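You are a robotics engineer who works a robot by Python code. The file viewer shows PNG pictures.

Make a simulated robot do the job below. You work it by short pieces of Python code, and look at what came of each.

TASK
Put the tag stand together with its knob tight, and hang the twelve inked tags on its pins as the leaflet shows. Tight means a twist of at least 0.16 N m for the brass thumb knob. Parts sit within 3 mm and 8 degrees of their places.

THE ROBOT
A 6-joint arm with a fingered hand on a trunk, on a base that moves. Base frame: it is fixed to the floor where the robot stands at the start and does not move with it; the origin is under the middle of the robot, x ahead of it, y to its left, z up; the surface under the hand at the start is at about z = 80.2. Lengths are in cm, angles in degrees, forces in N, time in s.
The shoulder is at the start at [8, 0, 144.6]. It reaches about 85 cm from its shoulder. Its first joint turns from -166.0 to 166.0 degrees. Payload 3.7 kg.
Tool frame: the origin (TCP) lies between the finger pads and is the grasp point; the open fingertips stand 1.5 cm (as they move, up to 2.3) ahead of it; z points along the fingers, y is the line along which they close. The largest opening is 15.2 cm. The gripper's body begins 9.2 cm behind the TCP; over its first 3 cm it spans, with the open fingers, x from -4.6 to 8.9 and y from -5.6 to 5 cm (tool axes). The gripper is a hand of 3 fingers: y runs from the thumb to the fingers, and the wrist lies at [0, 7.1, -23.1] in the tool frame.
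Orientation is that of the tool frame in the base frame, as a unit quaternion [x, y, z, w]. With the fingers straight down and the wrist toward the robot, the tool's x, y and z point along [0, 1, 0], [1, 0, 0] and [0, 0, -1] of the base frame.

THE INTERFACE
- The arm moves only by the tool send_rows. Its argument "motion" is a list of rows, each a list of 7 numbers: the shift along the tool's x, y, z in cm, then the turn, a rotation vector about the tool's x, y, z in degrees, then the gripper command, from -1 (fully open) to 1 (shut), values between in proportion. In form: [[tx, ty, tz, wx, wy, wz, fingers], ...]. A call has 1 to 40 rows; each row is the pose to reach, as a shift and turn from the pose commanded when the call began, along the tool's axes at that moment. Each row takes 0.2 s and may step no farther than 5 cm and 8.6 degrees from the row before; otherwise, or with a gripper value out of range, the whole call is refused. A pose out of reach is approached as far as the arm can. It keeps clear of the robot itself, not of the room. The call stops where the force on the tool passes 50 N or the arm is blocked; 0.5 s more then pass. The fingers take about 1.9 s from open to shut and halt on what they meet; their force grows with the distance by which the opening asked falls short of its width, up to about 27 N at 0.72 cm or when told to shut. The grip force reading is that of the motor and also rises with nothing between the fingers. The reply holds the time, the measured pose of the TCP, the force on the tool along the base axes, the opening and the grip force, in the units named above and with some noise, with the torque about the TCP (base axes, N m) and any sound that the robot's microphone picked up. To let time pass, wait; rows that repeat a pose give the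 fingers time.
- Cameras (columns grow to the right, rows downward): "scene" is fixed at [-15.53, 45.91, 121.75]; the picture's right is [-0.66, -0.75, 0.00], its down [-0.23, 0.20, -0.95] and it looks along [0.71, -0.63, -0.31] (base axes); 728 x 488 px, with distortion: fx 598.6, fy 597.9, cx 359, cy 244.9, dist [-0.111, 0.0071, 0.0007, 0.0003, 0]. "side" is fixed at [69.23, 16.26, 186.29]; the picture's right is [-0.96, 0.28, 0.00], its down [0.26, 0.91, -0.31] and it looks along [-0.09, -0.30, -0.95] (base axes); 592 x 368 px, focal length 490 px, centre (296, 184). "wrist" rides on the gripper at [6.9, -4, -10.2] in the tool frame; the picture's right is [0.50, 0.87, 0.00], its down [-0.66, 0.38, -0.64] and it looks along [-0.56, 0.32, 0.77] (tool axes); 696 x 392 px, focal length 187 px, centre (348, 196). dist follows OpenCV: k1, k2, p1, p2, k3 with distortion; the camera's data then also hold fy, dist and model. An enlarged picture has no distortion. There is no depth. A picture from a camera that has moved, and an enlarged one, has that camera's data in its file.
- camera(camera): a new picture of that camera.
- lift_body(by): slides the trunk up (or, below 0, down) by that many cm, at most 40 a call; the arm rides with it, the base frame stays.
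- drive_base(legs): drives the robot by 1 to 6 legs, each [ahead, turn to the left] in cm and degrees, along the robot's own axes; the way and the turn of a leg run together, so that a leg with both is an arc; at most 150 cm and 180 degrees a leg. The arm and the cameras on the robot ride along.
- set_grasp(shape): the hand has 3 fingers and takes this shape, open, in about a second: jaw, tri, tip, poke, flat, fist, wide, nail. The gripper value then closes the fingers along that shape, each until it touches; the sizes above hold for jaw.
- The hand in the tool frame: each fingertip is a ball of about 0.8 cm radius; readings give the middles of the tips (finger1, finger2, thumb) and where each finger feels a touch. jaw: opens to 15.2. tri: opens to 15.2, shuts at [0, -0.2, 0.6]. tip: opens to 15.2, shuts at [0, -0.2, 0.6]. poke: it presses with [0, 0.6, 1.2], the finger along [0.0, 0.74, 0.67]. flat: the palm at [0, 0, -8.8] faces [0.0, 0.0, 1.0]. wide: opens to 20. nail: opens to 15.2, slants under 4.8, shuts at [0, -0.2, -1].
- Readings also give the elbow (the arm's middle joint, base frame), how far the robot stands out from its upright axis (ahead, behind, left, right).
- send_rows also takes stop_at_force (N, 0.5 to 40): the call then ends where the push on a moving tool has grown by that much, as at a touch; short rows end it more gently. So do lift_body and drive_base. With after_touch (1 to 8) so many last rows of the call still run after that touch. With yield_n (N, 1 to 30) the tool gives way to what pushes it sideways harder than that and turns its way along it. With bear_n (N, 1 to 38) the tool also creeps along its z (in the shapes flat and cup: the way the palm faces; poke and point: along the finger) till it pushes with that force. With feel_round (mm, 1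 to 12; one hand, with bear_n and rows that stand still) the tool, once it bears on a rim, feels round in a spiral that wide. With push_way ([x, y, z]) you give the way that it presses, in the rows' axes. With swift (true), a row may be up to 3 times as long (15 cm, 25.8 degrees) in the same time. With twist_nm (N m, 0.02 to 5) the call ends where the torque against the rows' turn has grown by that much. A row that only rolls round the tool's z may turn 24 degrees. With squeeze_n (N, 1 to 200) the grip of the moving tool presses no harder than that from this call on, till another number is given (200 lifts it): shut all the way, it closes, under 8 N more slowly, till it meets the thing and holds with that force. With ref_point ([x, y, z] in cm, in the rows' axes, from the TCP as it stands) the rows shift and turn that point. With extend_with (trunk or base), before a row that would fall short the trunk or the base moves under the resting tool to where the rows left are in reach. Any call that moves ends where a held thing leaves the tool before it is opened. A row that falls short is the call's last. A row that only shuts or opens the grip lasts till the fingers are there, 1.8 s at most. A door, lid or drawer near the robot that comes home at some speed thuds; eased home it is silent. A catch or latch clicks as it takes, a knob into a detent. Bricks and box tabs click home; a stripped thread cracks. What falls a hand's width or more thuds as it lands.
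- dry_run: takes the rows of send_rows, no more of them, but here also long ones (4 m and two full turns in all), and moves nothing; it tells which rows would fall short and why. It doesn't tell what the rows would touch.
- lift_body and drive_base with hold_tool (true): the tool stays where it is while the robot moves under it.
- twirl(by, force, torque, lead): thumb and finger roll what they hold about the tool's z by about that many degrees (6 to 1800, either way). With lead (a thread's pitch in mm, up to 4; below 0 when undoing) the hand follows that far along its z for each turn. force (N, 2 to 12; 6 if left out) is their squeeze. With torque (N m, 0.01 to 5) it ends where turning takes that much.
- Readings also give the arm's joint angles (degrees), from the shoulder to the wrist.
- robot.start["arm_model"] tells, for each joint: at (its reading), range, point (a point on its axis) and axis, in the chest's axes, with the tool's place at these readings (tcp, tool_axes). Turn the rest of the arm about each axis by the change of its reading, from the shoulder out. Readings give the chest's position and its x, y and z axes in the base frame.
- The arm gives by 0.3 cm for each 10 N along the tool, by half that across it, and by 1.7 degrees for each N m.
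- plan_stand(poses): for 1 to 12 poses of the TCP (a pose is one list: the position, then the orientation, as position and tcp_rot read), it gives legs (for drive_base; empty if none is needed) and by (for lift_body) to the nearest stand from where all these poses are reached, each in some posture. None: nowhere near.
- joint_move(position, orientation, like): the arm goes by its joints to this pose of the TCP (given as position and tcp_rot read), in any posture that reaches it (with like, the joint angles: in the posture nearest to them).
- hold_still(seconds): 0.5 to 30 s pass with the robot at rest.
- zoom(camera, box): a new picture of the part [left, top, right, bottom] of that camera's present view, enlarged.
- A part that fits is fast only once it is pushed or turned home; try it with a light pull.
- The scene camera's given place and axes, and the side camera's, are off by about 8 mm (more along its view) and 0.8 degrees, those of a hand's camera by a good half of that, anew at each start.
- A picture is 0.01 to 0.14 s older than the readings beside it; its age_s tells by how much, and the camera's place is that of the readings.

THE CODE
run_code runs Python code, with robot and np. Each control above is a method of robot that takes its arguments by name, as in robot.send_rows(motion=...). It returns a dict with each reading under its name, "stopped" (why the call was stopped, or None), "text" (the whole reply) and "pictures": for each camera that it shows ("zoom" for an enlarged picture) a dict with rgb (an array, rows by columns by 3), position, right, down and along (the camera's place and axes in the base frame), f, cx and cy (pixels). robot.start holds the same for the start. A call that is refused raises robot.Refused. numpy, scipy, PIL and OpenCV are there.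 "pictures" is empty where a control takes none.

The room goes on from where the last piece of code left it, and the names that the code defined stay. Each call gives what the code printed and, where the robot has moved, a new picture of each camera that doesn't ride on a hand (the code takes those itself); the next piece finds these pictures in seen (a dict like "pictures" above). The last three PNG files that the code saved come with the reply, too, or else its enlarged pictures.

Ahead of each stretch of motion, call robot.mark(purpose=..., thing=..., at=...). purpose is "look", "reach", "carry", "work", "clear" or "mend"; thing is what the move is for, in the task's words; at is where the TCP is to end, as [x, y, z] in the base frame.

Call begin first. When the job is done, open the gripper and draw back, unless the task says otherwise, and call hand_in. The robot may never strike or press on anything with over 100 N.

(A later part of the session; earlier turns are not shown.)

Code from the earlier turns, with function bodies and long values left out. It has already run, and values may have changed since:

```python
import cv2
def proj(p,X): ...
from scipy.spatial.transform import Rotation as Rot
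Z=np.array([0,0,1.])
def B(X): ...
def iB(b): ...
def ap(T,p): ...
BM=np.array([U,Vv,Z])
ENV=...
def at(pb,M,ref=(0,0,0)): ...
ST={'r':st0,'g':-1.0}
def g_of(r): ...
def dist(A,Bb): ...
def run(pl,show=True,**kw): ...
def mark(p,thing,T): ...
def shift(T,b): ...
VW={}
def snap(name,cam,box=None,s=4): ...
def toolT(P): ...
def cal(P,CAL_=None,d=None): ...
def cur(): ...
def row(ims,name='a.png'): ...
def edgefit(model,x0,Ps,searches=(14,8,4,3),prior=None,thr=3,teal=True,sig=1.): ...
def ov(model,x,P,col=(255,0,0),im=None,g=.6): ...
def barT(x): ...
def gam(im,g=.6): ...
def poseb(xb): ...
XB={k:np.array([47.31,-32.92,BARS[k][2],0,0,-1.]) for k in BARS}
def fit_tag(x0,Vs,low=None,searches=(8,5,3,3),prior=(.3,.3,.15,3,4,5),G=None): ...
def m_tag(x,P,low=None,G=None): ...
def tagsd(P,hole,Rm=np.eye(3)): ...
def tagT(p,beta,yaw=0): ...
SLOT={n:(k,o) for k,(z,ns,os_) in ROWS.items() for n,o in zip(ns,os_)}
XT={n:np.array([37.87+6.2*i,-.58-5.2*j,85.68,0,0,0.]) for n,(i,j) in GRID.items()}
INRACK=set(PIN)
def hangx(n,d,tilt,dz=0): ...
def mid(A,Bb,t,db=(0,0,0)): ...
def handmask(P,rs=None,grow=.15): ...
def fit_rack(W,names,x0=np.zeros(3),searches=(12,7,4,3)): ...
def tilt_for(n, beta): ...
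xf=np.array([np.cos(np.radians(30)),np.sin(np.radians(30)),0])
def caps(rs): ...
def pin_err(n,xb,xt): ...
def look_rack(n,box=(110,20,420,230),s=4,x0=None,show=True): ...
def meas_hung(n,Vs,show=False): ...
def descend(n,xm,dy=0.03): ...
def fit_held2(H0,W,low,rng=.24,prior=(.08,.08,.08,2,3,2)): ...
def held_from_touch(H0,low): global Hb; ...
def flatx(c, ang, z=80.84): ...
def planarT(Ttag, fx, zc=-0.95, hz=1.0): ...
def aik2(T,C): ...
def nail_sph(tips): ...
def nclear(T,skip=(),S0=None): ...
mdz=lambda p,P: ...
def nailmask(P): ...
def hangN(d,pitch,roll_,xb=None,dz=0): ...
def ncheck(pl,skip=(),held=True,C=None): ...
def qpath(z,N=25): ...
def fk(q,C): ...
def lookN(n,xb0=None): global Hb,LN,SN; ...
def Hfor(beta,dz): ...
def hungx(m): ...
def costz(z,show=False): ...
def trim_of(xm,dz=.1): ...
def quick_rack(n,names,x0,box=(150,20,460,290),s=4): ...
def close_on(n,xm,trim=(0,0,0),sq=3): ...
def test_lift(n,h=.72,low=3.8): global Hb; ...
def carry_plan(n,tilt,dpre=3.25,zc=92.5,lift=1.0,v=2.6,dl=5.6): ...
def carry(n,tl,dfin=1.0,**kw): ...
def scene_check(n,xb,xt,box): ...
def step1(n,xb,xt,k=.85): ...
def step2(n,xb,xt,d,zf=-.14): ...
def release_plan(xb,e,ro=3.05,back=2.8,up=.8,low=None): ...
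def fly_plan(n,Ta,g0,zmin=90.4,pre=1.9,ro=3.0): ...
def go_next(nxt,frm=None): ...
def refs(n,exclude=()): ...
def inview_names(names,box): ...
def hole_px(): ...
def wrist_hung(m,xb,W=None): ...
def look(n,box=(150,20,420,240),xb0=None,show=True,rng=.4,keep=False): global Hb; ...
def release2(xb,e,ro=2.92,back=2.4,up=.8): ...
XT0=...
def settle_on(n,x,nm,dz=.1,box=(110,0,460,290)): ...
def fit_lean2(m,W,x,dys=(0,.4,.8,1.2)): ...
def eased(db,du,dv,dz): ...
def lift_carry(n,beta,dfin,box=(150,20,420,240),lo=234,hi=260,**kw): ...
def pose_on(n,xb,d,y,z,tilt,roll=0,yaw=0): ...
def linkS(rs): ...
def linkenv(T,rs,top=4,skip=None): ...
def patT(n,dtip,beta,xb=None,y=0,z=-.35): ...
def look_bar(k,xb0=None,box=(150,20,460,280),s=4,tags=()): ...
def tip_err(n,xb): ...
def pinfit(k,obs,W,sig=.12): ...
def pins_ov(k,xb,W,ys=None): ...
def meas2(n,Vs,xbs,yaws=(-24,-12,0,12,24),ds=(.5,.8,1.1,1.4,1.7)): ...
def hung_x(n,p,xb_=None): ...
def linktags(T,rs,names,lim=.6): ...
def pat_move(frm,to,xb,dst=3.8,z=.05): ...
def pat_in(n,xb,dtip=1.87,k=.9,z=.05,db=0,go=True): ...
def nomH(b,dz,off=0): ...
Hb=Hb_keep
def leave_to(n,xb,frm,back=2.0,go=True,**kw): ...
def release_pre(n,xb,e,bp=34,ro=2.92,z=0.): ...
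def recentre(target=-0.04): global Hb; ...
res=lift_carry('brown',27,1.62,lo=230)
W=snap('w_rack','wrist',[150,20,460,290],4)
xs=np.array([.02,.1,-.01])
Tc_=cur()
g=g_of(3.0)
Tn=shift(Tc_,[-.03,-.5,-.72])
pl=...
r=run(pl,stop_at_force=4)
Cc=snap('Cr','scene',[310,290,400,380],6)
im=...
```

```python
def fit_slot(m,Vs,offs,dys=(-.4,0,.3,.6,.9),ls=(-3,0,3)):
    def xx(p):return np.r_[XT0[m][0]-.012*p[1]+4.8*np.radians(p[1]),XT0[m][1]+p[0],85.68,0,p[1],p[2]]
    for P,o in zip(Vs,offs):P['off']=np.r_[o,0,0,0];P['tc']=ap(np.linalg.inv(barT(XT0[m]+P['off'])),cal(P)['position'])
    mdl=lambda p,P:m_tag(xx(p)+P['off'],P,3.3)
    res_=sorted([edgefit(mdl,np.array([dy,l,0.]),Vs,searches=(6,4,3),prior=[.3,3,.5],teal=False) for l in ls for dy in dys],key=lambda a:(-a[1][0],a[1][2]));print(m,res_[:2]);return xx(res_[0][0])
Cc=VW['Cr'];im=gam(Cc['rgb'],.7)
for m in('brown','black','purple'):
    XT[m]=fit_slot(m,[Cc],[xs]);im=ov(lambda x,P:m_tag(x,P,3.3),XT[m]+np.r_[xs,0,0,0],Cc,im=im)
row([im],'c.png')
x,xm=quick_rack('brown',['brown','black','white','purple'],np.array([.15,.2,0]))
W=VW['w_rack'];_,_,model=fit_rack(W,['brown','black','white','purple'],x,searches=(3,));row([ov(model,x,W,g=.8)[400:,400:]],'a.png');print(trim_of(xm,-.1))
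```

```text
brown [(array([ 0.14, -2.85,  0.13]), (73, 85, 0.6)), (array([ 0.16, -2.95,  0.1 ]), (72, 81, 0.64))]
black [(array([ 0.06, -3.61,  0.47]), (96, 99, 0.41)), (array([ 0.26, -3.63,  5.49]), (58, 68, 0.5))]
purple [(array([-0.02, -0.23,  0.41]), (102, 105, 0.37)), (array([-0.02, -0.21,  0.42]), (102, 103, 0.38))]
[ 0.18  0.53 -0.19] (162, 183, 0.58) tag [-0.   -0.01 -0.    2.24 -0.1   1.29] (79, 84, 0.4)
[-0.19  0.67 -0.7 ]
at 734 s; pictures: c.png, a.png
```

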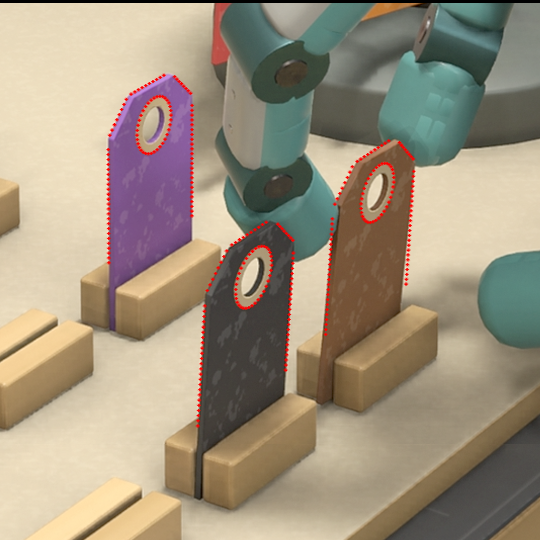

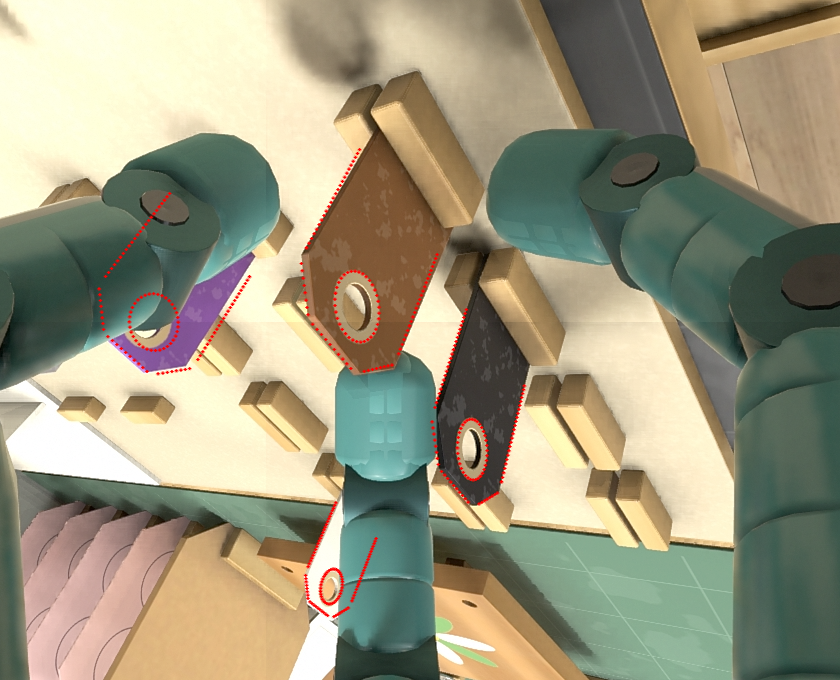

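```python
W=snap('w_rack','wrist',[230,110,420,290],6);handmask(W,grow=.05)
nm=['black','white','purple'];best=None
for x0 in([.1,.15,0],[.15,.4,-.1],[0,0,0]):
    x_,info,model=fit_rack(W,nm,np.array(x0),searches=(9,5,3));print(x_,info)
    if best is None or info[0]>best[1][0]:best=(x_,info,model)
x,info,model=best
Cc=snap('Cr','scene',[310,290,400,380],6)
W['off']=np.r_[x,0,0,0];Cc['off']=np.r_[xs,0,0,0]
for P in(W,Cc):P['tc']=ap(np.linalg.inv(barT(XT['brown']+P['off'])),cal(P)['position'])
mdl=lambda p,P:m_tag(XT0['brown']+p+P['off'],P,3.3)
res_=sorted([edgefit(mdl,np.array([4.8*np.radians(l),dy,dz,ro,l,0.]),[W,Cc],searches=(8,5,3),prior=[.15,.3,.1,4,3,1.5],teal=False) for l in(-3,0) for dy in(0,.2,.45) for ro in(0,4) for dz in(0,.12)],key=lambda a:(-a[1][0],a[1][2]));print(res_[:3])
p=res_[0][0];row([ov(mdl,p,W,im=ov(model,x,W,g=.8),col=(255,255,0))],'a.png');row([ov(mdl,p,Cc,g=.7)],'b.png');print(x,trim_of(XT0['brown']+p+W['off'],-.1))
```

```text
[-0.01  0.23 -0.02] (129, 143, 0.5)
[-0.01  0.23 -0.02] (131, 147, 0.52)
[-0.24 -0.14  0.13] (65, 73, 0.6)
[(array([-0.27,  0.23,  0.07,  2.55, -3.32, -0.12]), (163, 166, 0.57)), (array([-0.27,  0.23,  0.06,  2.6 , -3.41, -0.13]), (162, 166, 0.57)), (array([-0.27,  0.23,  0.06,  2.56, -3.39, -0.13]), (161, 163, 0.58))]
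[-0.01  0.23 -0.02] [-0.44  0.48 -0.47]
at 734 s; pictures: a.png, b.png
```

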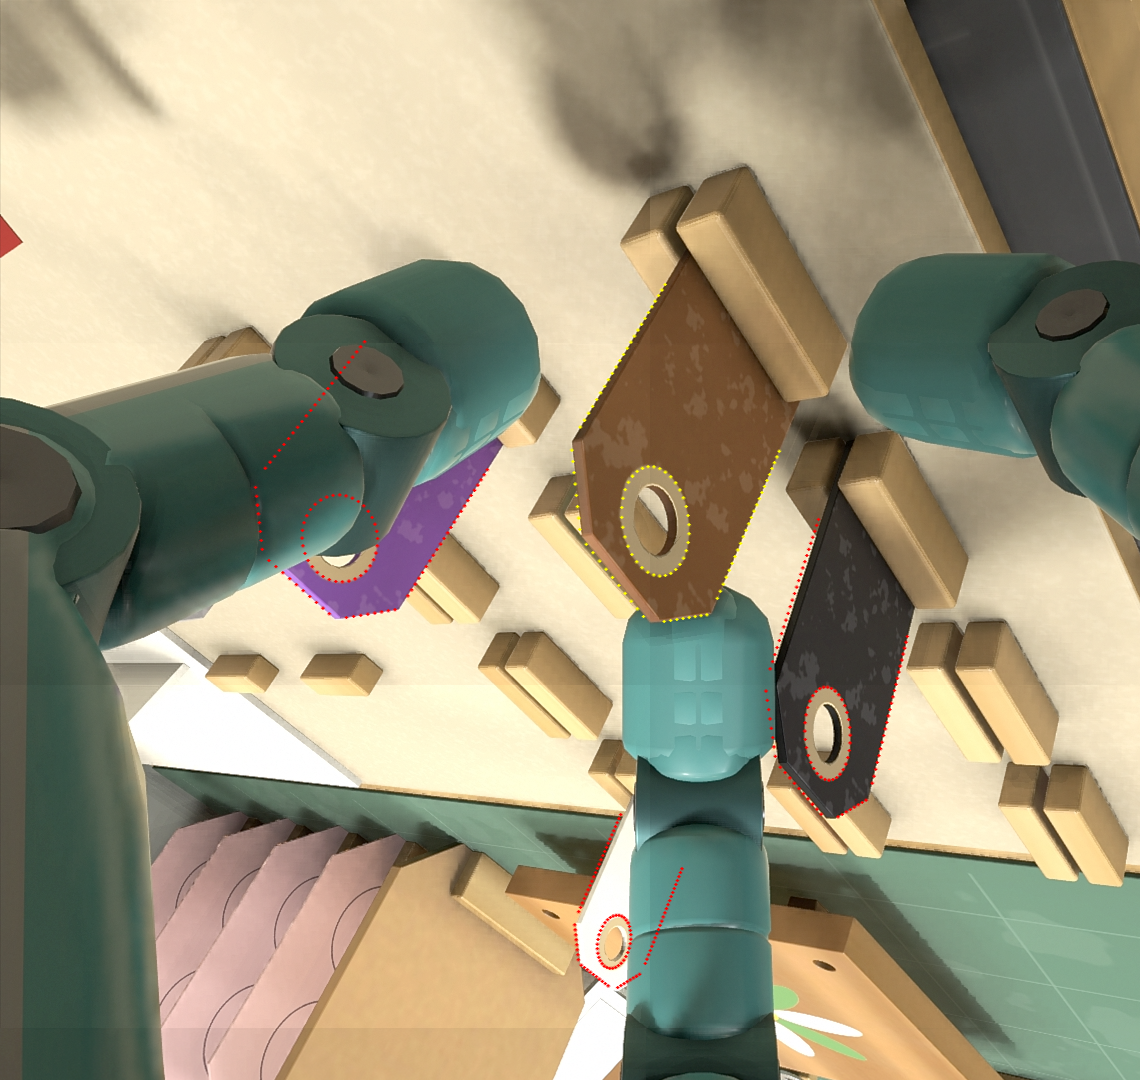

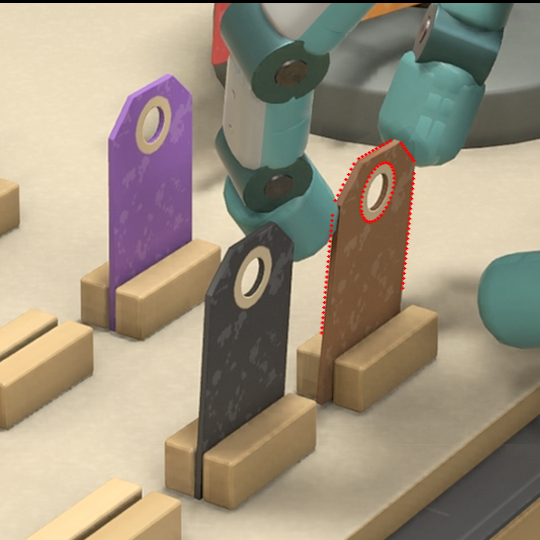

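```python
XT['brown']=XT0['brown']+p
def f2d(T,m,xx,r=3.0):
    o={}
    for f,A in caps([r]*3):
        P=ap(T,A)@BM.T;o[f]=tagsd(P,xx[:3],Rot.from_rotvec(np.radians(xx[3:])).as_matrix()).min()
    return o
PT=-xf*1.52+np.array([0,0,.6])
T=tagT(XT0['brown'][:3]+[.07,.01,-.06],24);print('earlier contact: axis distance to black leaning',f2d(T,'black',XT['black'])['f2'],'upright',f2d(T,'black',XT0['black'])['f2'])
print('closed',f2d(tagT(XT0['brown'][:3]+[.03,.01,-.1],24),'black',XT['black'],2.66)['f2'])
print('now',f2d(shift(cur(),-x),'black',XT['black']),f2d(shift(cur(),-x),'brown',XT['brown']))
PT=-xf*1.46+np.array([0,0,.6])
def tagT2(p,b,ro=0,yaw=0):
    T=tagT(p,b,yaw);ax=iB(np.array([1.,0,0]))-iB(np.zeros(3));return at(p,Rot.from_rotvec(ax*np.radians(ro)).as_matrix()@T[:3,:3],PT)
for b in(8,14,20,24):
    for ro in(0,3,6):
        T=tagT2(XT['brown'][:3]+[0,-.13,-.1],b,ro);print(b,ro,'black %.2f'%f2d(T,'black',XT['black'])['f2'],'closed %.2f'%f2d(T,'black',XT['black'],2.62)['f2'],{k:round(v,2) for k,v in f2d(T,'brown',XT['brown']).items()})
```

```text
earlier contact: axis distance to black leaning 0.7527103910768371 upright 0.6827674951417978
closed 0.8809512032824965
now {'f1': np.float64(5.389195449268053), 'f2': np.float64(1.25582884020721), 'th': np.float64(6.517181384442828)} {'f1': np.float64(3.6541217129326196), 'f2': np.float64(0.6214931843067771), 'th': np.float64(1.5274927714700557)}
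8 0 black 0.67 closed 0.89 {'f1': np.float64(4.35), 'f2': np.float64(0.86), 'th': np.float64(1.13)}
8 3 black 0.78 closed 1.01 {'f1': np.float64(4.35), 'f2': np.float64(0.86), 'th': np.float64(1.13)}
8 6 black 0.89 closed 1.12 {'f1': np.float64(4.35), 'f2': np.float64(0.86), 'th': np.float64(1.13)}
14 0 black 0.68 closed 0.89 {'f1': np.float64(4.29), 'f2': np.float64(0.86), 'th': np.float64(1.13)}
14 3 black 0.79 closed 1.01 {'f1': np.float64(4.29), 'f2': np.float64(0.86), 'th': np.float64(1.13)}
14 6 black 0.89 closed 1.12 {'f1': np.float64(4.29), 'f2': np.float64(0.86), 'th': np.float64(1.13)}
20 0 black 0.68 closed 0.89 {'f1': np.float64(4.19), 'f2': np.float64(0.86), 'th': np.float64(1.13)}
20 3 black 0.79 closed 1.01 {'f1': np.float64(4.19), 'f2': np.float64(0.86), 'th': np.float64(1.13)}
20 6 black 0.90 closed 1.12 {'f1': np.float64(4.19), 'f2': np.float64(0.86), 'th': np.float64(1.13)}
24 0 black 0.69 closed 0.89 {'f1': np.float64(4.09), 'f2': np.float64(0.86), 'th': np.float64(1.13)}
24 3 black 0.80 closed 1.01 {'f1': np.float64(4.09), 'f2': np.float64(0.86), 'th': np.float64(1.13)}
24 6 black 0.90 closed 1.12 {'f1': np.float64(4.09), 'f2': np.float64(0.86), 'th': np.float64(1.13)}
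at 734 s; pictures: none, as the robot has not moved
```

```python
xoff=x+np.array([0,-.08,0])
Tg=tagT2(np.r_[XT['brown'][0],XT0['brown'][1]+.1,XT['brown'][2]-.13]+xoff,24,6)
Tc_=cur();print(B(Tg[:3,3])-B(Tc_[:3,3]),dist(Tc_,Tg))
w1=mid(Tc_,Tg,.5);w1=at(B(ap(Tg,PT))+[.3,-.1,.35],w1[:3,:3],PT)
w2=at(B(ap(Tg,PT))+[.08,0,.2],Tg[:3,:3],PT)
pl=[(T,g_of(3.0)) for T in(mid(Tc_,w1,.45),w1,mid(w1,w2,.6),w2,mid(w2,Tg,.65),Tg,Tg)]
for T,g in pl:print('black %.2f brown %.2f'%(f2d(shift(T,-xoff),'black',XT['black'])['f2'],f2d(shift(T,-xoff),'brown',XT['brown'])['f2']))
mark('mend','brown tag',Tg);r=run(pl,stop_at_force=3);print(r.get('touch'),r['fingertips'])
def brown_fit():
    W=snap('w_rack','wrist',[230,110,420,290],6);handmask(W,grow=.05)
    x,info,model=max([fit_rack(W,['black','white','purple'],np.array(x0),searches=(9,5,3)) for x0 in([.1,.15,0],[.1,.3,-.1],[0,.1,0],[-.1,.1,0])],key=lambda a:a[1][0])
    Cc=snap('Cr','scene',[310,290,400,380],6);W['off']=np.r_[x,0,0,0];Cc['off']=np.r_[xs,0,0,0]
    for P in(W,Cc):P['tc']=ap(np.linalg.inv(barT(XT['brown']+P['off'])),cal(P)['position'])
    mdl=lambda p,P:m_tag(XT0['brown']+p+P['off'],P,3.3)
    p,i2=max([edgefit(mdl,np.array([4.8*np.radians(l),dy,dz,ro,l,0.]),[W,Cc],searches=(8,5,3),prior=[.15,.3,.1,4,3,1.5],teal=False) for l in(-3,0) for dy in(0,.2,.45) for ro in(0,4) for dz in(.06,)],key=lambda a:a[1][0])
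    row([ov(mdl,p,W,im=ov(model,x,W,g=.8),col=(255,255,0))],'a.png');row([ov(mdl,p,Cc,g=.7)],'b.png');xm=XT0['brown']+p+W['off'];print(x,info,p,i2,'trim',trim_of(xm,-.13))
    W2=snap('w_held','wrist',[290,120,406,235],6);print('hole px',proj(cal(W2),iB(xm[:3])));return x,xm
x,xm=brown_fit()
```

```text
[-0.39  0.29 -0.45] (np.float64(0.6629807183635456), np.float64(5.819495557334405))
black 1.14 brown 0.75
black 1.07 brown 0.82
black 1.01 brown 0.84
black 0.98 brown 0.87
black 0.92 brown 0.86
black 0.89 brown 0.86
black 0.89 brown 0.86
t 735.7 B [ 36.13 -15.94  85.79] F [0.03 0.1  0.  ] open 4.45 gf 0.1 q [7.7, -8.0, 0.0, 100.2, -31.5, -49.7, -106.7] zc 142.75 ["joints allow a turn about the tool's z of: [310.0, -30.0]", 'stops so far: 1']
None [[2.58, 1.56, 0.63], [-2.7, 1.48, 0.54], [0.06, -2.98, 0.59]]
[-0.05  0.09  0.14] (134, 141, 0.66) [-0.25  0.32  0.01  0.69 -3.46  0.4 ] (153, 156, 0.51) trim [-0.05  0.25 -0.12]
hole px [251.03 471.06]
at 736 s; pictures: scene, side, a.png, b.png
```

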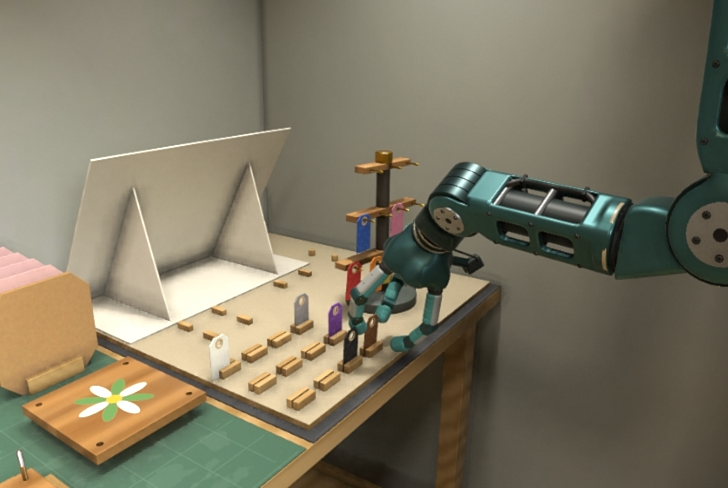

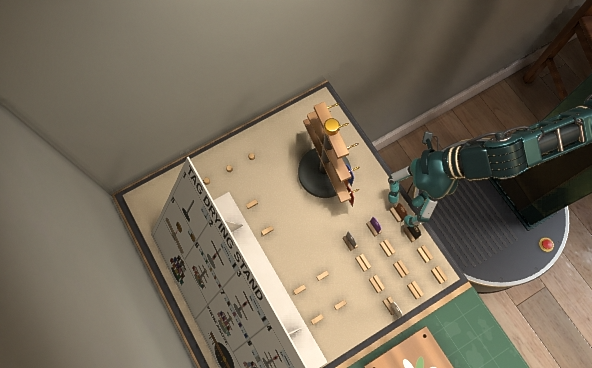

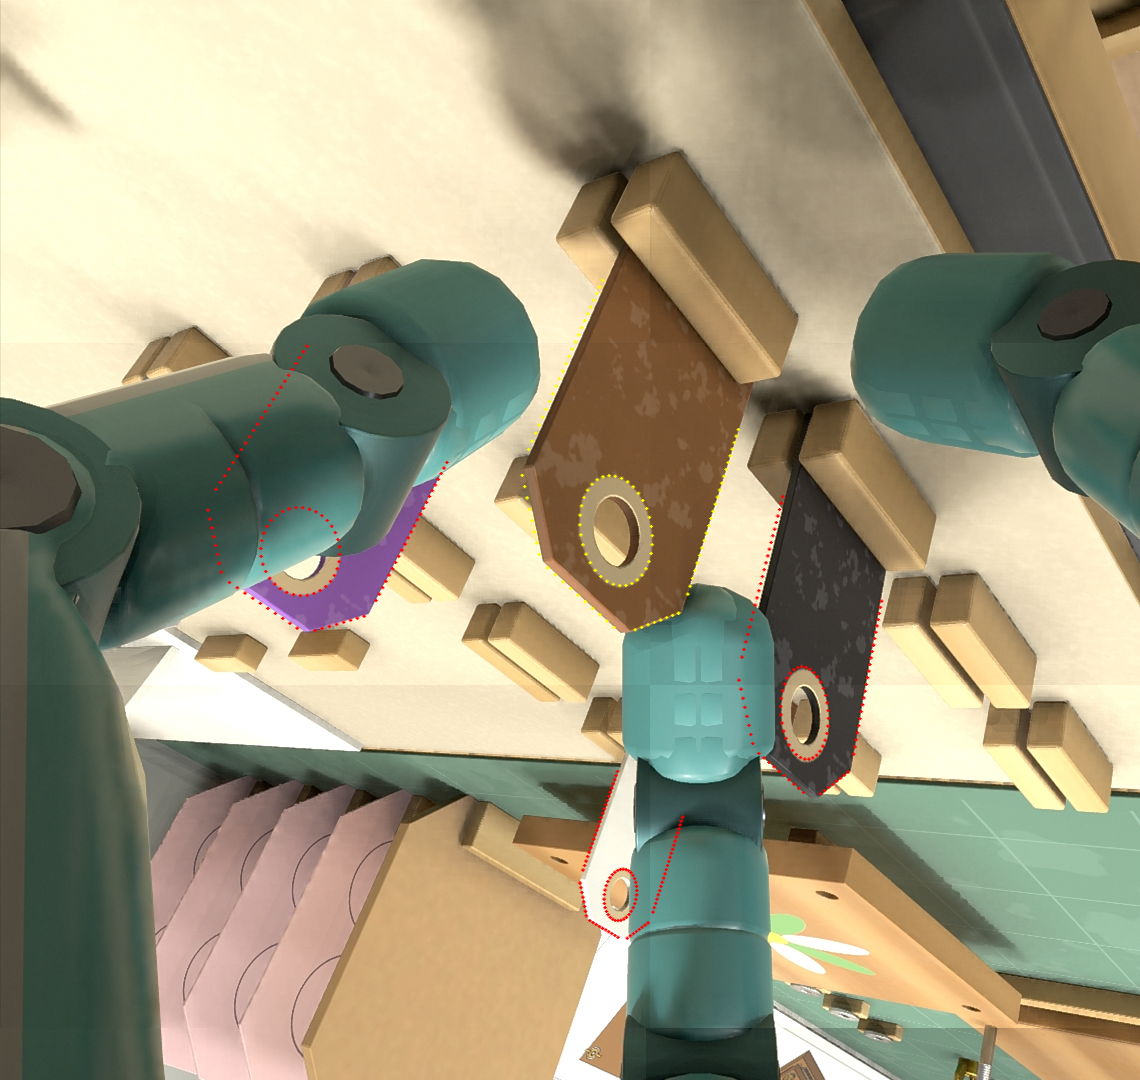

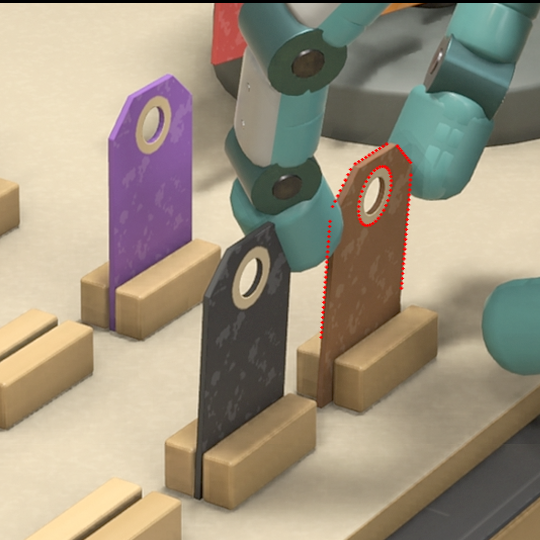

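```python
xt=close_on('brown',xm,trim=(.01,.03,-.14));print(hole_px())
Cc=snap('Cr','scene',[310,290,400,380],6);row([gam(Cc['rgb'],.7)],'b.png')
```

```text
t 736.8 az 117.4 B [ 35.98 -15.87  85.61] F [0.49 0.28 0.4 ] M [0.03, -0.04, 0.04] gf 2.6 r [2.1  2.65 2.56] None []
[None, [-1.98, 0.75, 0.58], [-0.29, -1.94, 0.58]] [[1.82, 1.05, 0.42], [-2.31, 1.3, 0.51], [-0.04, -2.56, 0.62]]
touch depth 1.3397302994931886 1.221147367097487 before 1.400170956279889
hole [-1.41 -0.62  0.45] depth -1.533574380443637 [ 37.58 -15.71  85.85   2.39  -4.15  -0.19] (67, 74, 0.36)
[[-3.43 -0.08 -1.22]
 [-0.15  2.11  0.02]
 [-0.15 -2.35 -0.38]] [None, [-0.14, 1.48, -0.09], [-0.25, -1.69, -0.34]]
[238.05 478.18]
at 737 s; pictures: scene, side, a.png, b.png
```

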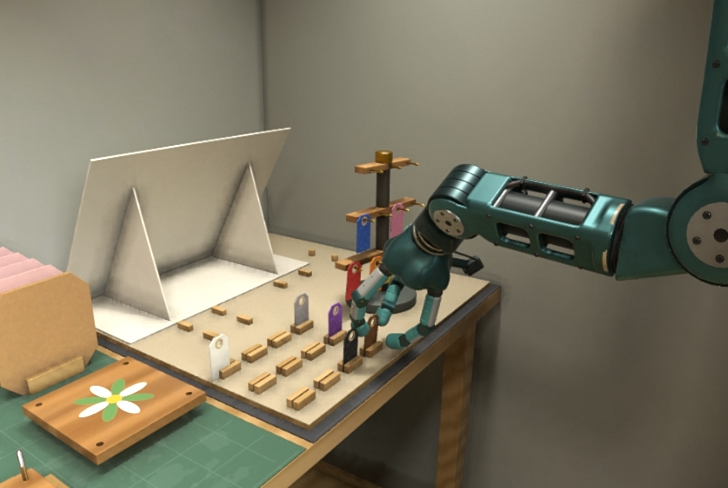

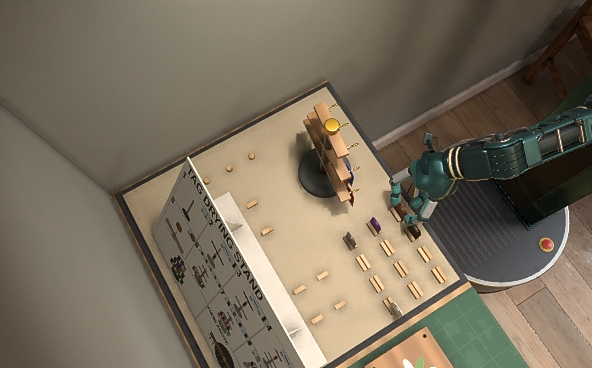

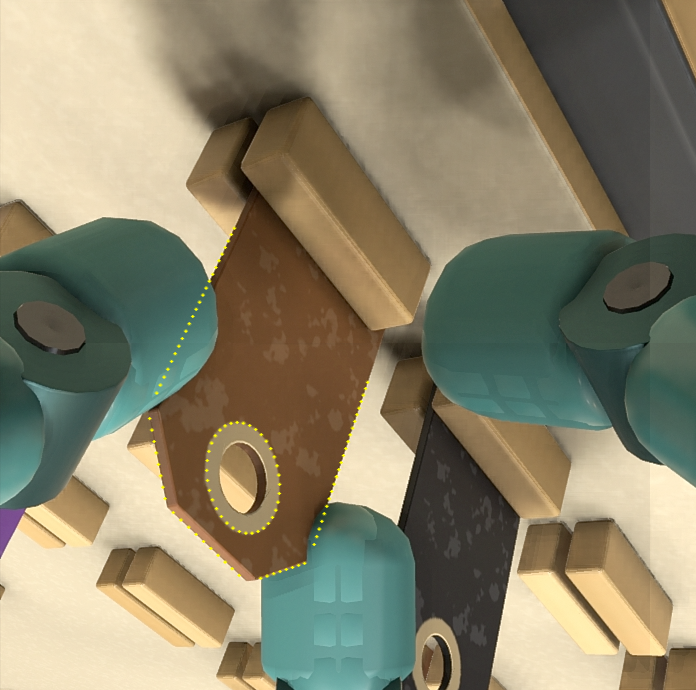

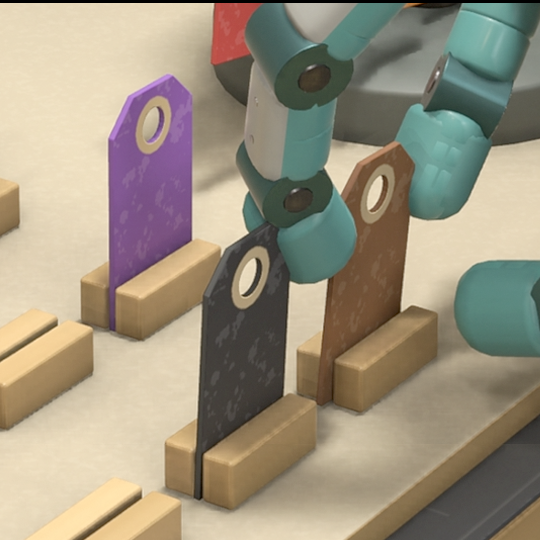

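```python
recentre();p0=hole_px();mark('carry','brown tag',poseb(hangx('brown',1.62,2)))
ok=test_lift('brown');print(ok,p0,hole_px())
for b in(25,27,29):
    tl=tilt_for('brown',b);T=poseb(hangx('brown',1.6,tl,-.1));print(b,tl,linkenv(T,[2.1,2.92,2.92],4),linktags(T,[2.1,2.92,2.92],['pink'],.5))
```

```text
slide -0.13562873621851643
 t 737.7 az 117.3 B [ 36.04 -15.93  86.23] F [-0.47 -0.6   1.2 ] M [0.0, -0.02, -0.03] gf 2.5 r [2.1  2.65 2.6 ] None []
[None, [-1.98, 0.89, 0.6], [-0.28, -2.06, 0.67]] [[1.82, 1.05, 0.42], [-2.31, 1.3, 0.51], [-0.04, -2.6, 0.62]]
touch depth 1.2697302994931885 1.2724871130596427 apart 3.4054955586522206
hole [-1.31 -0.64  0.46] depth 1.45737652312687 was 1.4897650787274215 [ 37.52 -15.86  86.36   3.16  -4.51  -0.66] (74, 83, 0.36)
[[-3.37 -0.06 -1.16]
 [-0.09  2.18  0.03]
 [-0.05 -2.32 -0.32]] [None, [-0.14, 1.66, -0.11], [-0.1, -1.73, -0.35]]
True [238.05 478.18] [240.34 472.18]
25 5.25 [(0.17, 'pS0', 'f2p'), (0.34, 'pM1', 'f2t'), (0.64, 'barM', 'f2t'), (1.41, 'spP', 'f2p')] {'f2t-pink': 0.31}
27 7.25 [(0.34, 'pM1', 'f2t'), (0.35, 'pS0', 'f2p'), (0.66, 'barM', 'f2t'), (1.47, 'pS1', 'f2p')] {'f2t-pink': 0.32}
29 9.25 [(0.34, 'pM1', 'f2t'), (0.54, 'pS0', 'f2p'), (0.65, 'barM', 'f2t'), (1.51, 'pM0', 'tht')] {'f2t-pink': 0.32}
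at 738 s; pictures: scene, side, a.png
```

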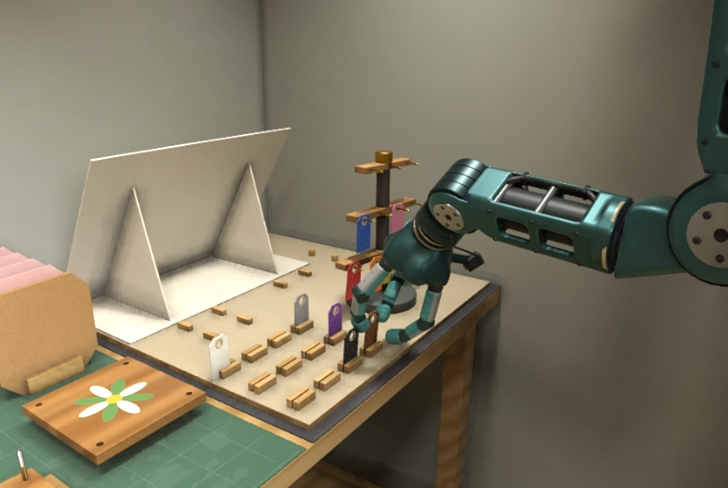

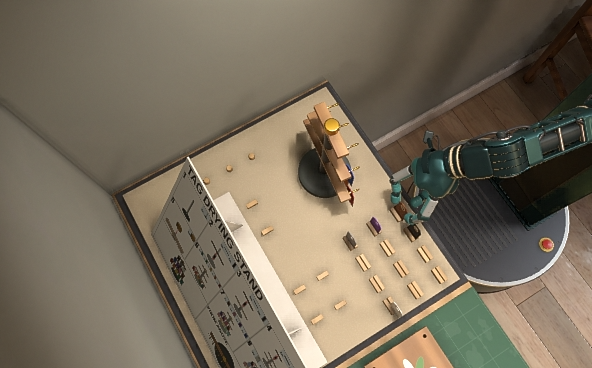

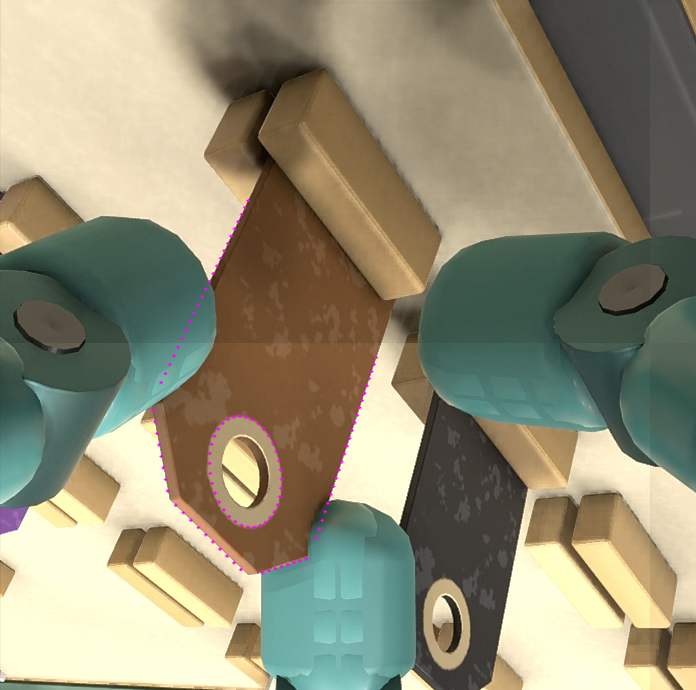

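```python
INRACK.discard('brown');ENV.pop('brown',None)
tl=tilt_for('brown',30);r=carry('brown',tl,1.62,v=2.4)
if r and not r['stopped']:
    xb,xt,e=look('brown');p=scene_check('brown',xb,xt,[345,160,460,265])
    W2=snap('w_held','wrist',[290,120,406,235],6);print(hole_px())
```

```text
rows 14 unreach [] clear [(0.59, 'pM0', 'held', 12), (0.82, 'pM1', 'f2', 12), (1.04, 'pM0', 'f2', 12), (1.85, 'pink', 'f2', 12), (1.94, 'black', 'held', 0)]
  qmin [   9.   -8.   97.  -28.  -60. -146.] qmax [  42.   12.  115.   -2.  -51. -113.] maxstep [4. 3. 3. 4. 2. 4.]
t 741.5 B [ 40.02 -38.9   96.54] F [0.58 0.98 0.1 ] open 3.32 gf 2.4 q [40.2, 11.8, 0.0, 97.1, -4.3, -51.1, -143.3] zc 142.75 ['touch: [-, [-2.0, 0.79, 0.56], [-0.33, -2.0, 0.57]]', "joints allow a turn about the tool's z of: [110.0, -10.0]", 'stops so far: 1']
[None, [-2.0, 0.79, 0.56], [-0.33, -2.0, 0.57]] [[1.82, 1.05, 0.42], [-2.31, 1.3, 0.51], [-0.04, -2.6, 0.62]]
bar [ 0.05  0.16 -0.02  0.01 -0.29 -0.04] (90, 94, 0.31) tag (86, 91, 0.47) hole in hand [-1.33 -0.64  0.47] range 14.14 
 d,y,z [ 3.31 -0.22  0.11] tag turn [-0.64 -8.79 -0.5 ]
scene: tag right/up of the wrist estimate [-0.21 -0.07] (137, 144, 0.45) (80, 95, 0.48)
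[240.12 471.99]
at 742 s; pictures: scene, side, a.png, b.png
```

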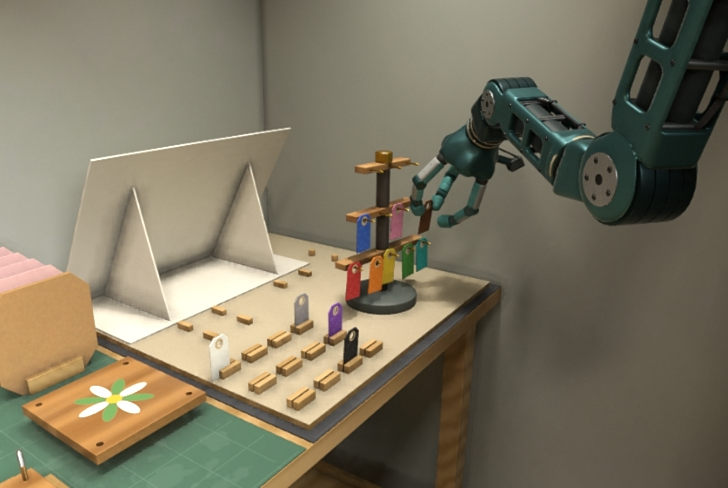

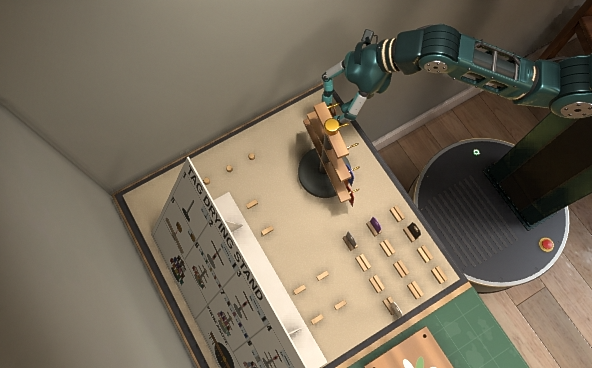

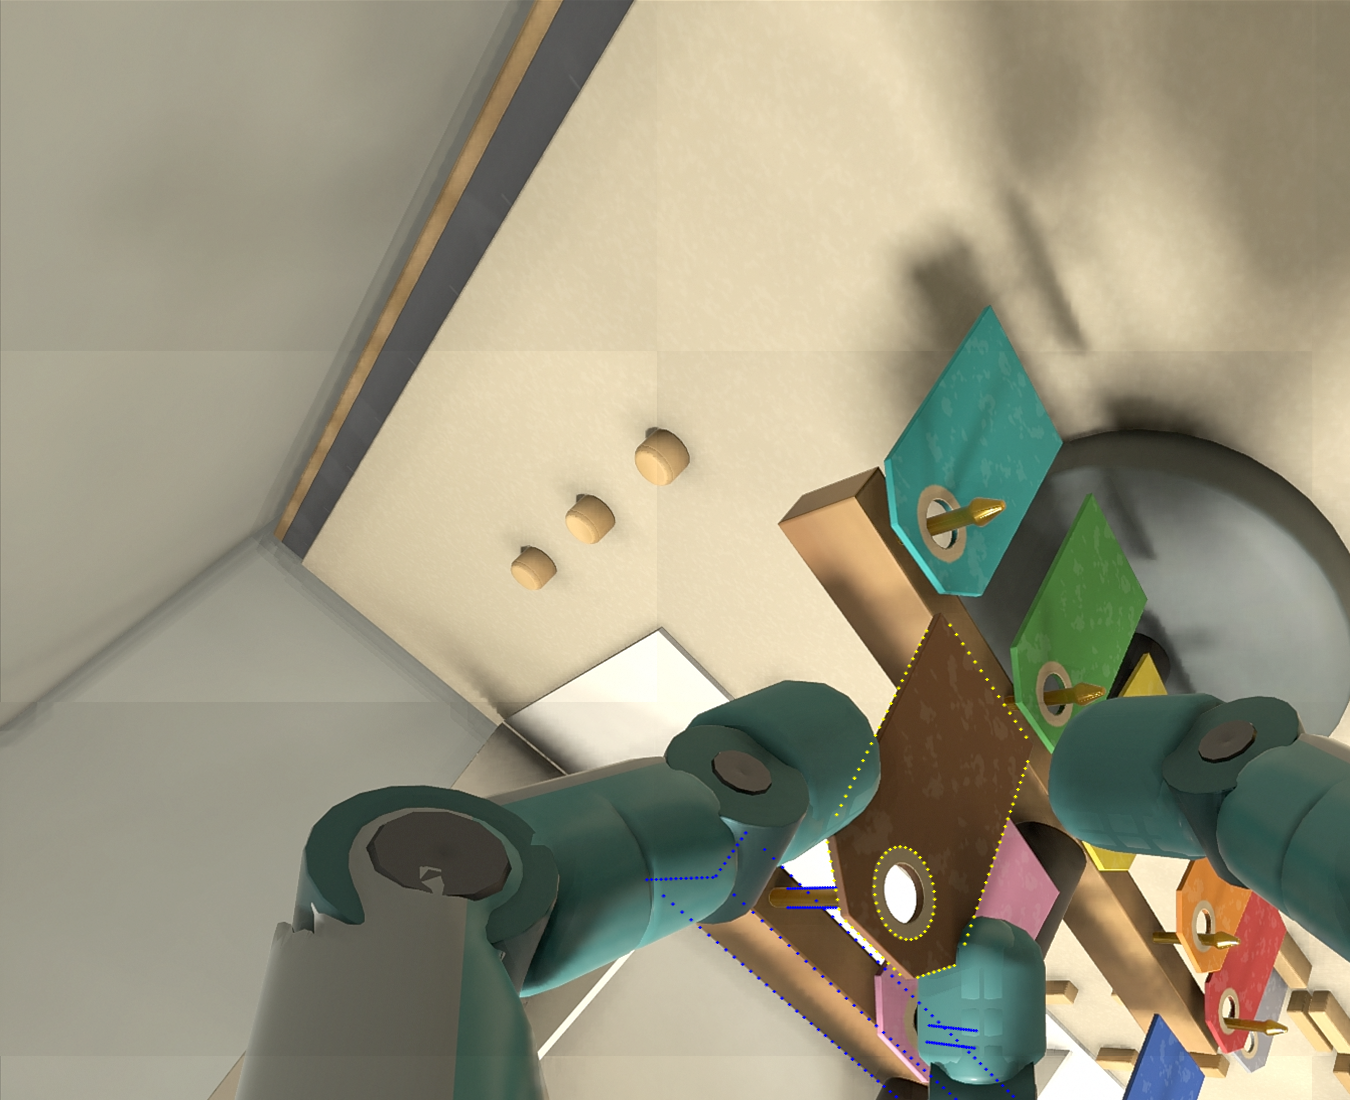

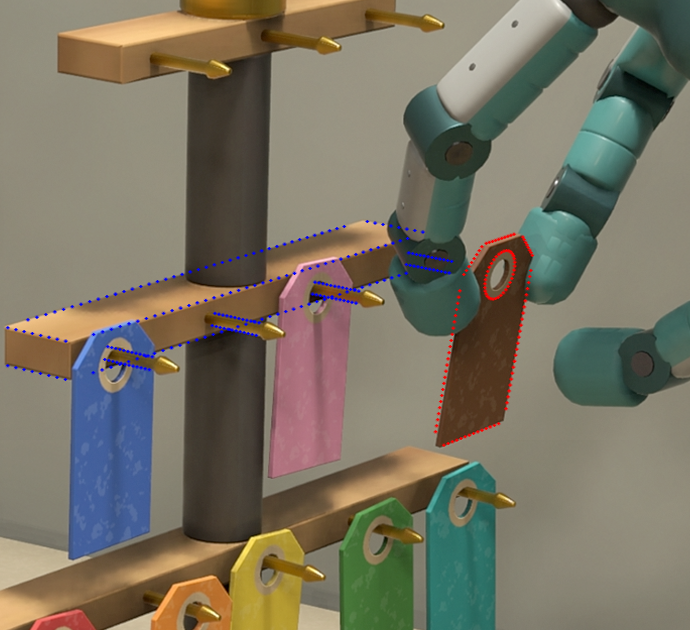

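```python
def fuse(n,xb,xt,p,sw=.03,sr=.2,ss=.06):
    h=iB(xt[:3]);vw=h-cal(VW['w_last'])['position'];vw/=np.linalg.norm(vw)
    v=h-cal(VW['Cs'])['position'];v/=np.linalg.norm(v);a=np.cross(v,Z);a/=np.linalg.norm(a);b=np.cross(a,v)
    a1=np.cross(vw,Z);a1/=np.linalg.norm(a1);b1=np.cross(a1,vw)
    A=np.array([a1/sw,b1/sw,vw/sr,a/ss,b/ss]);y=np.array([0,0,0,p[0]/ss,p[1]/ss]);s=np.linalg.lstsq(A,y,rcond=None)[0]
    xb2=xb.copy();xb2[:3]-=B(h+s)-B(h);print('ray',barT(xb)[:3,:3].T@vw,'shift',barT(xb)[:3,:3].T@s,'res',(A@s-y).round(1),'d,y,z',pin_err(n,xb2,xt),xb2-XB[SLOT[n][0]]);return xb2
xb=fuse('brown',xb,xt,p)
```

```text
ray [ 0.71  0.55 -0.44] shift [ 0.15  0.11 -0.08] res [ 0.   0.2  1.   0.5 -0.3] d,y,z [ 3.16 -0.1   0.03] [-0.11  0.06  0.07  0.01 -0.29 -0.04]
at 742 s; pictures: none, as the robot has not moved
```

```python
r=step1('brown',xb,xt)
xb,xt,e=look('brown',xb0=xb,keep=True);p=scene_check('brown',xb,xt,[345,160,460,265]);xb=fuse('brown',xb,xt,p)
row([gam(VW['w_last']['rgb'],.7)[750:1050,700:1100]],'c.png')
```

```text
bar [ 0.09 -0.44 -0.11 -0.02 -0.31  0.03] (63, 66, 0.36) tag (90, 91, 0.46) hole in hand [-1.34 -0.64  0.46] range 14.17 
 d,y,z [2.58 0.43 0.26] tag turn [-0.11 -8.31  0.17]
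scene: tag right/up of the wrist estimate [0.04 0.  ] (124, 131, 0.45) (82, 87, 0.79)
ray [ 0.71  0.55 -0.44] shift [-0.03 -0.02  0.01] res [-0.  -0.1 -0.2 -0.1  0.2] d,y,z [2.61 0.41 0.28] [ 0.12 -0.42 -0.12 -0.02 -0.31  0.03]
at 743 s; pictures: scene, side, a.png, b.png, c.png
```

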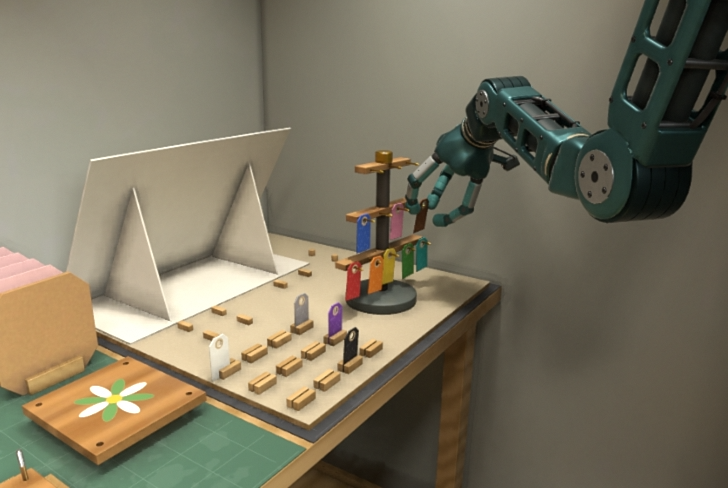

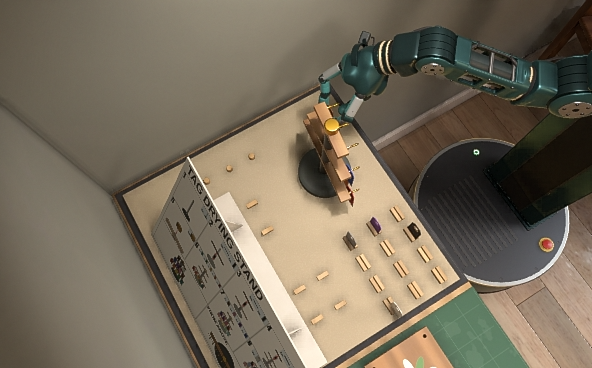

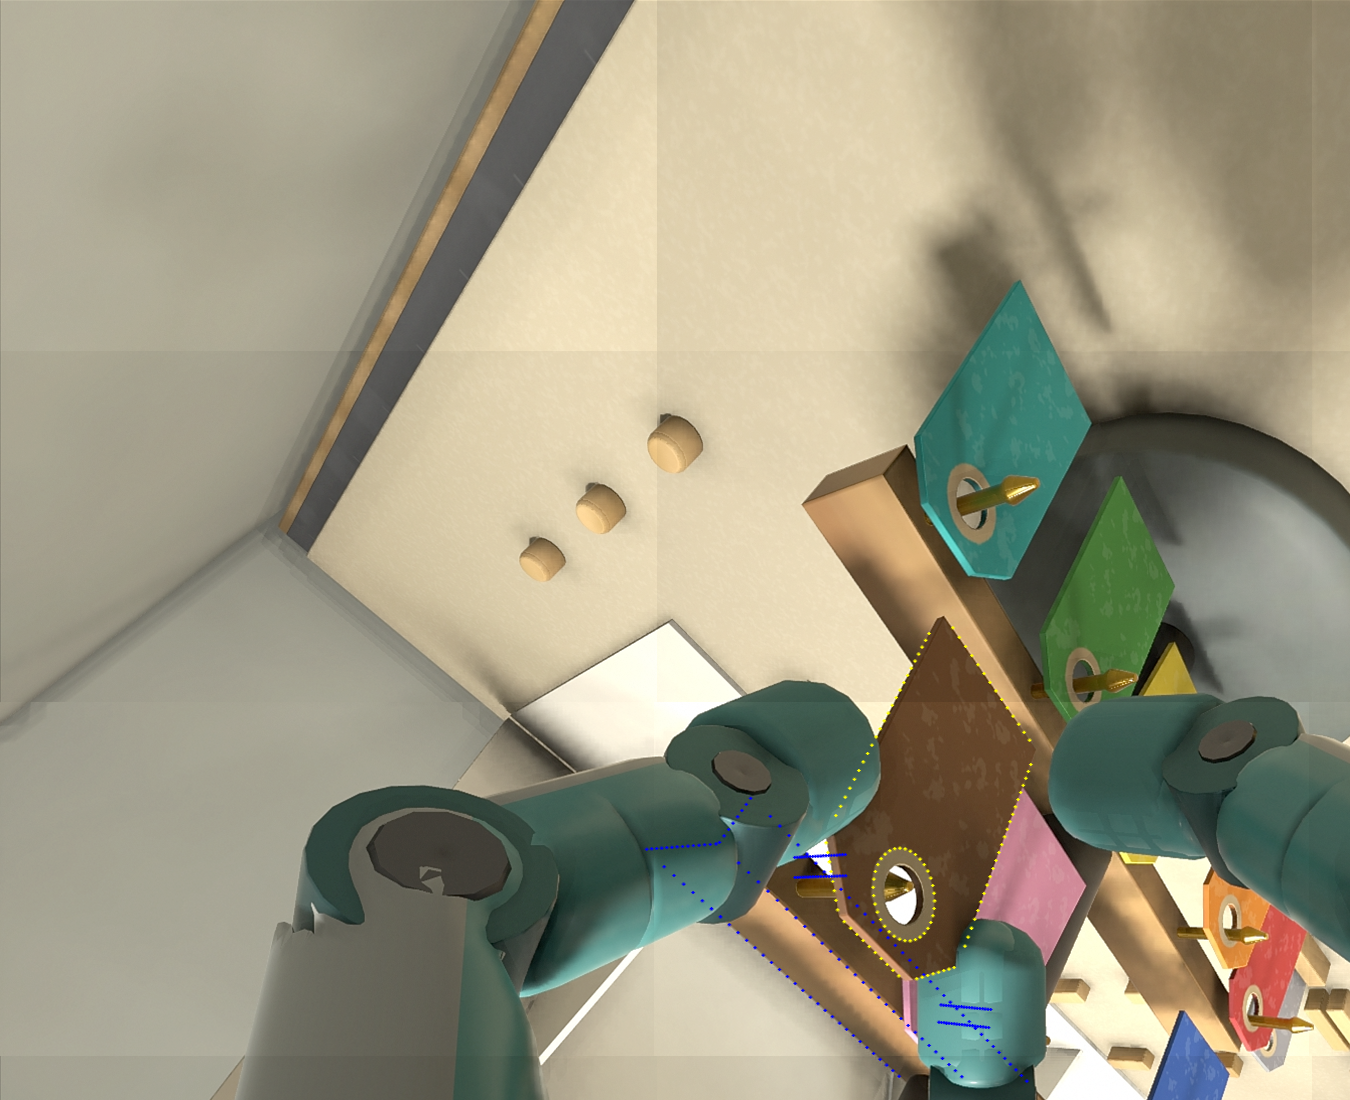

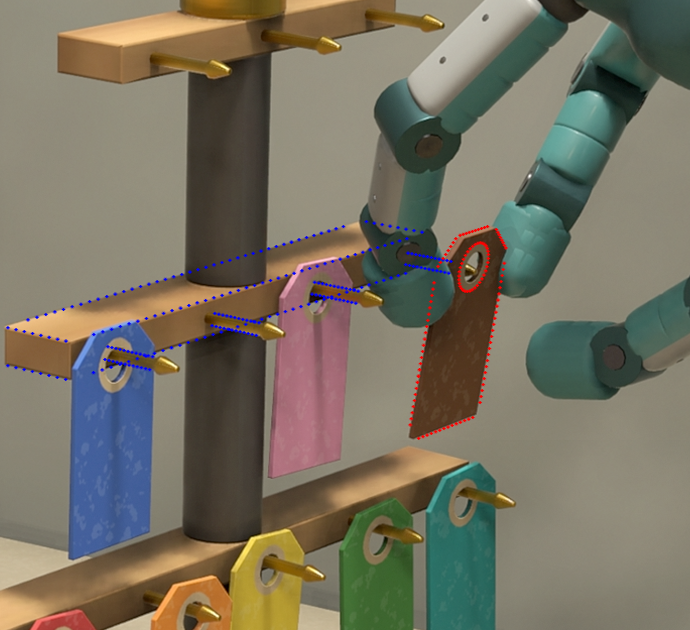

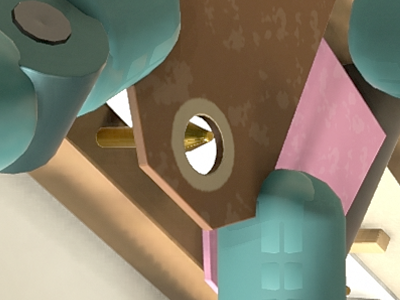

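```python
W=VW['w_last'];xb=pinfit('M',[(-6.63,np.array([914,887]))],W,sig=.15);print(pin_err('brown',xb,xt))
p=scene_check('brown',xb,xt,[345,160,460,265]);xb=fuse('brown',xb,xt,p)
Cc=snap('Cz','scene',[405,185,445,225],6);row([cv2.resize(gam(Cc['rgb'],.6),None,fx=3,fy=3,interpolation=cv2.INTER_CUBIC)],'c.png')
```

```text
[-0.05  0.05 -0.04 -0.07] [-0.1  0.  -0.4  0.3 -0.3 -0.2]
[ 2.37 -0.04  0.18]
scene: tag right/up of the wrist estimate [-0.04 -0.03] (122, 128, 0.45) (80, 80, 0.54)
ray [ 0.72  0.55 -0.43] shift [ 0.03  0.02 -0.02] res [-0.  -0.1  0.2 -0.   0.2] d,y,z [ 2.34 -0.02  0.16] [-0.09  0.03 -0.02  0.    0.   -0.07]
at 743 s; pictures: b.png, c.png
```

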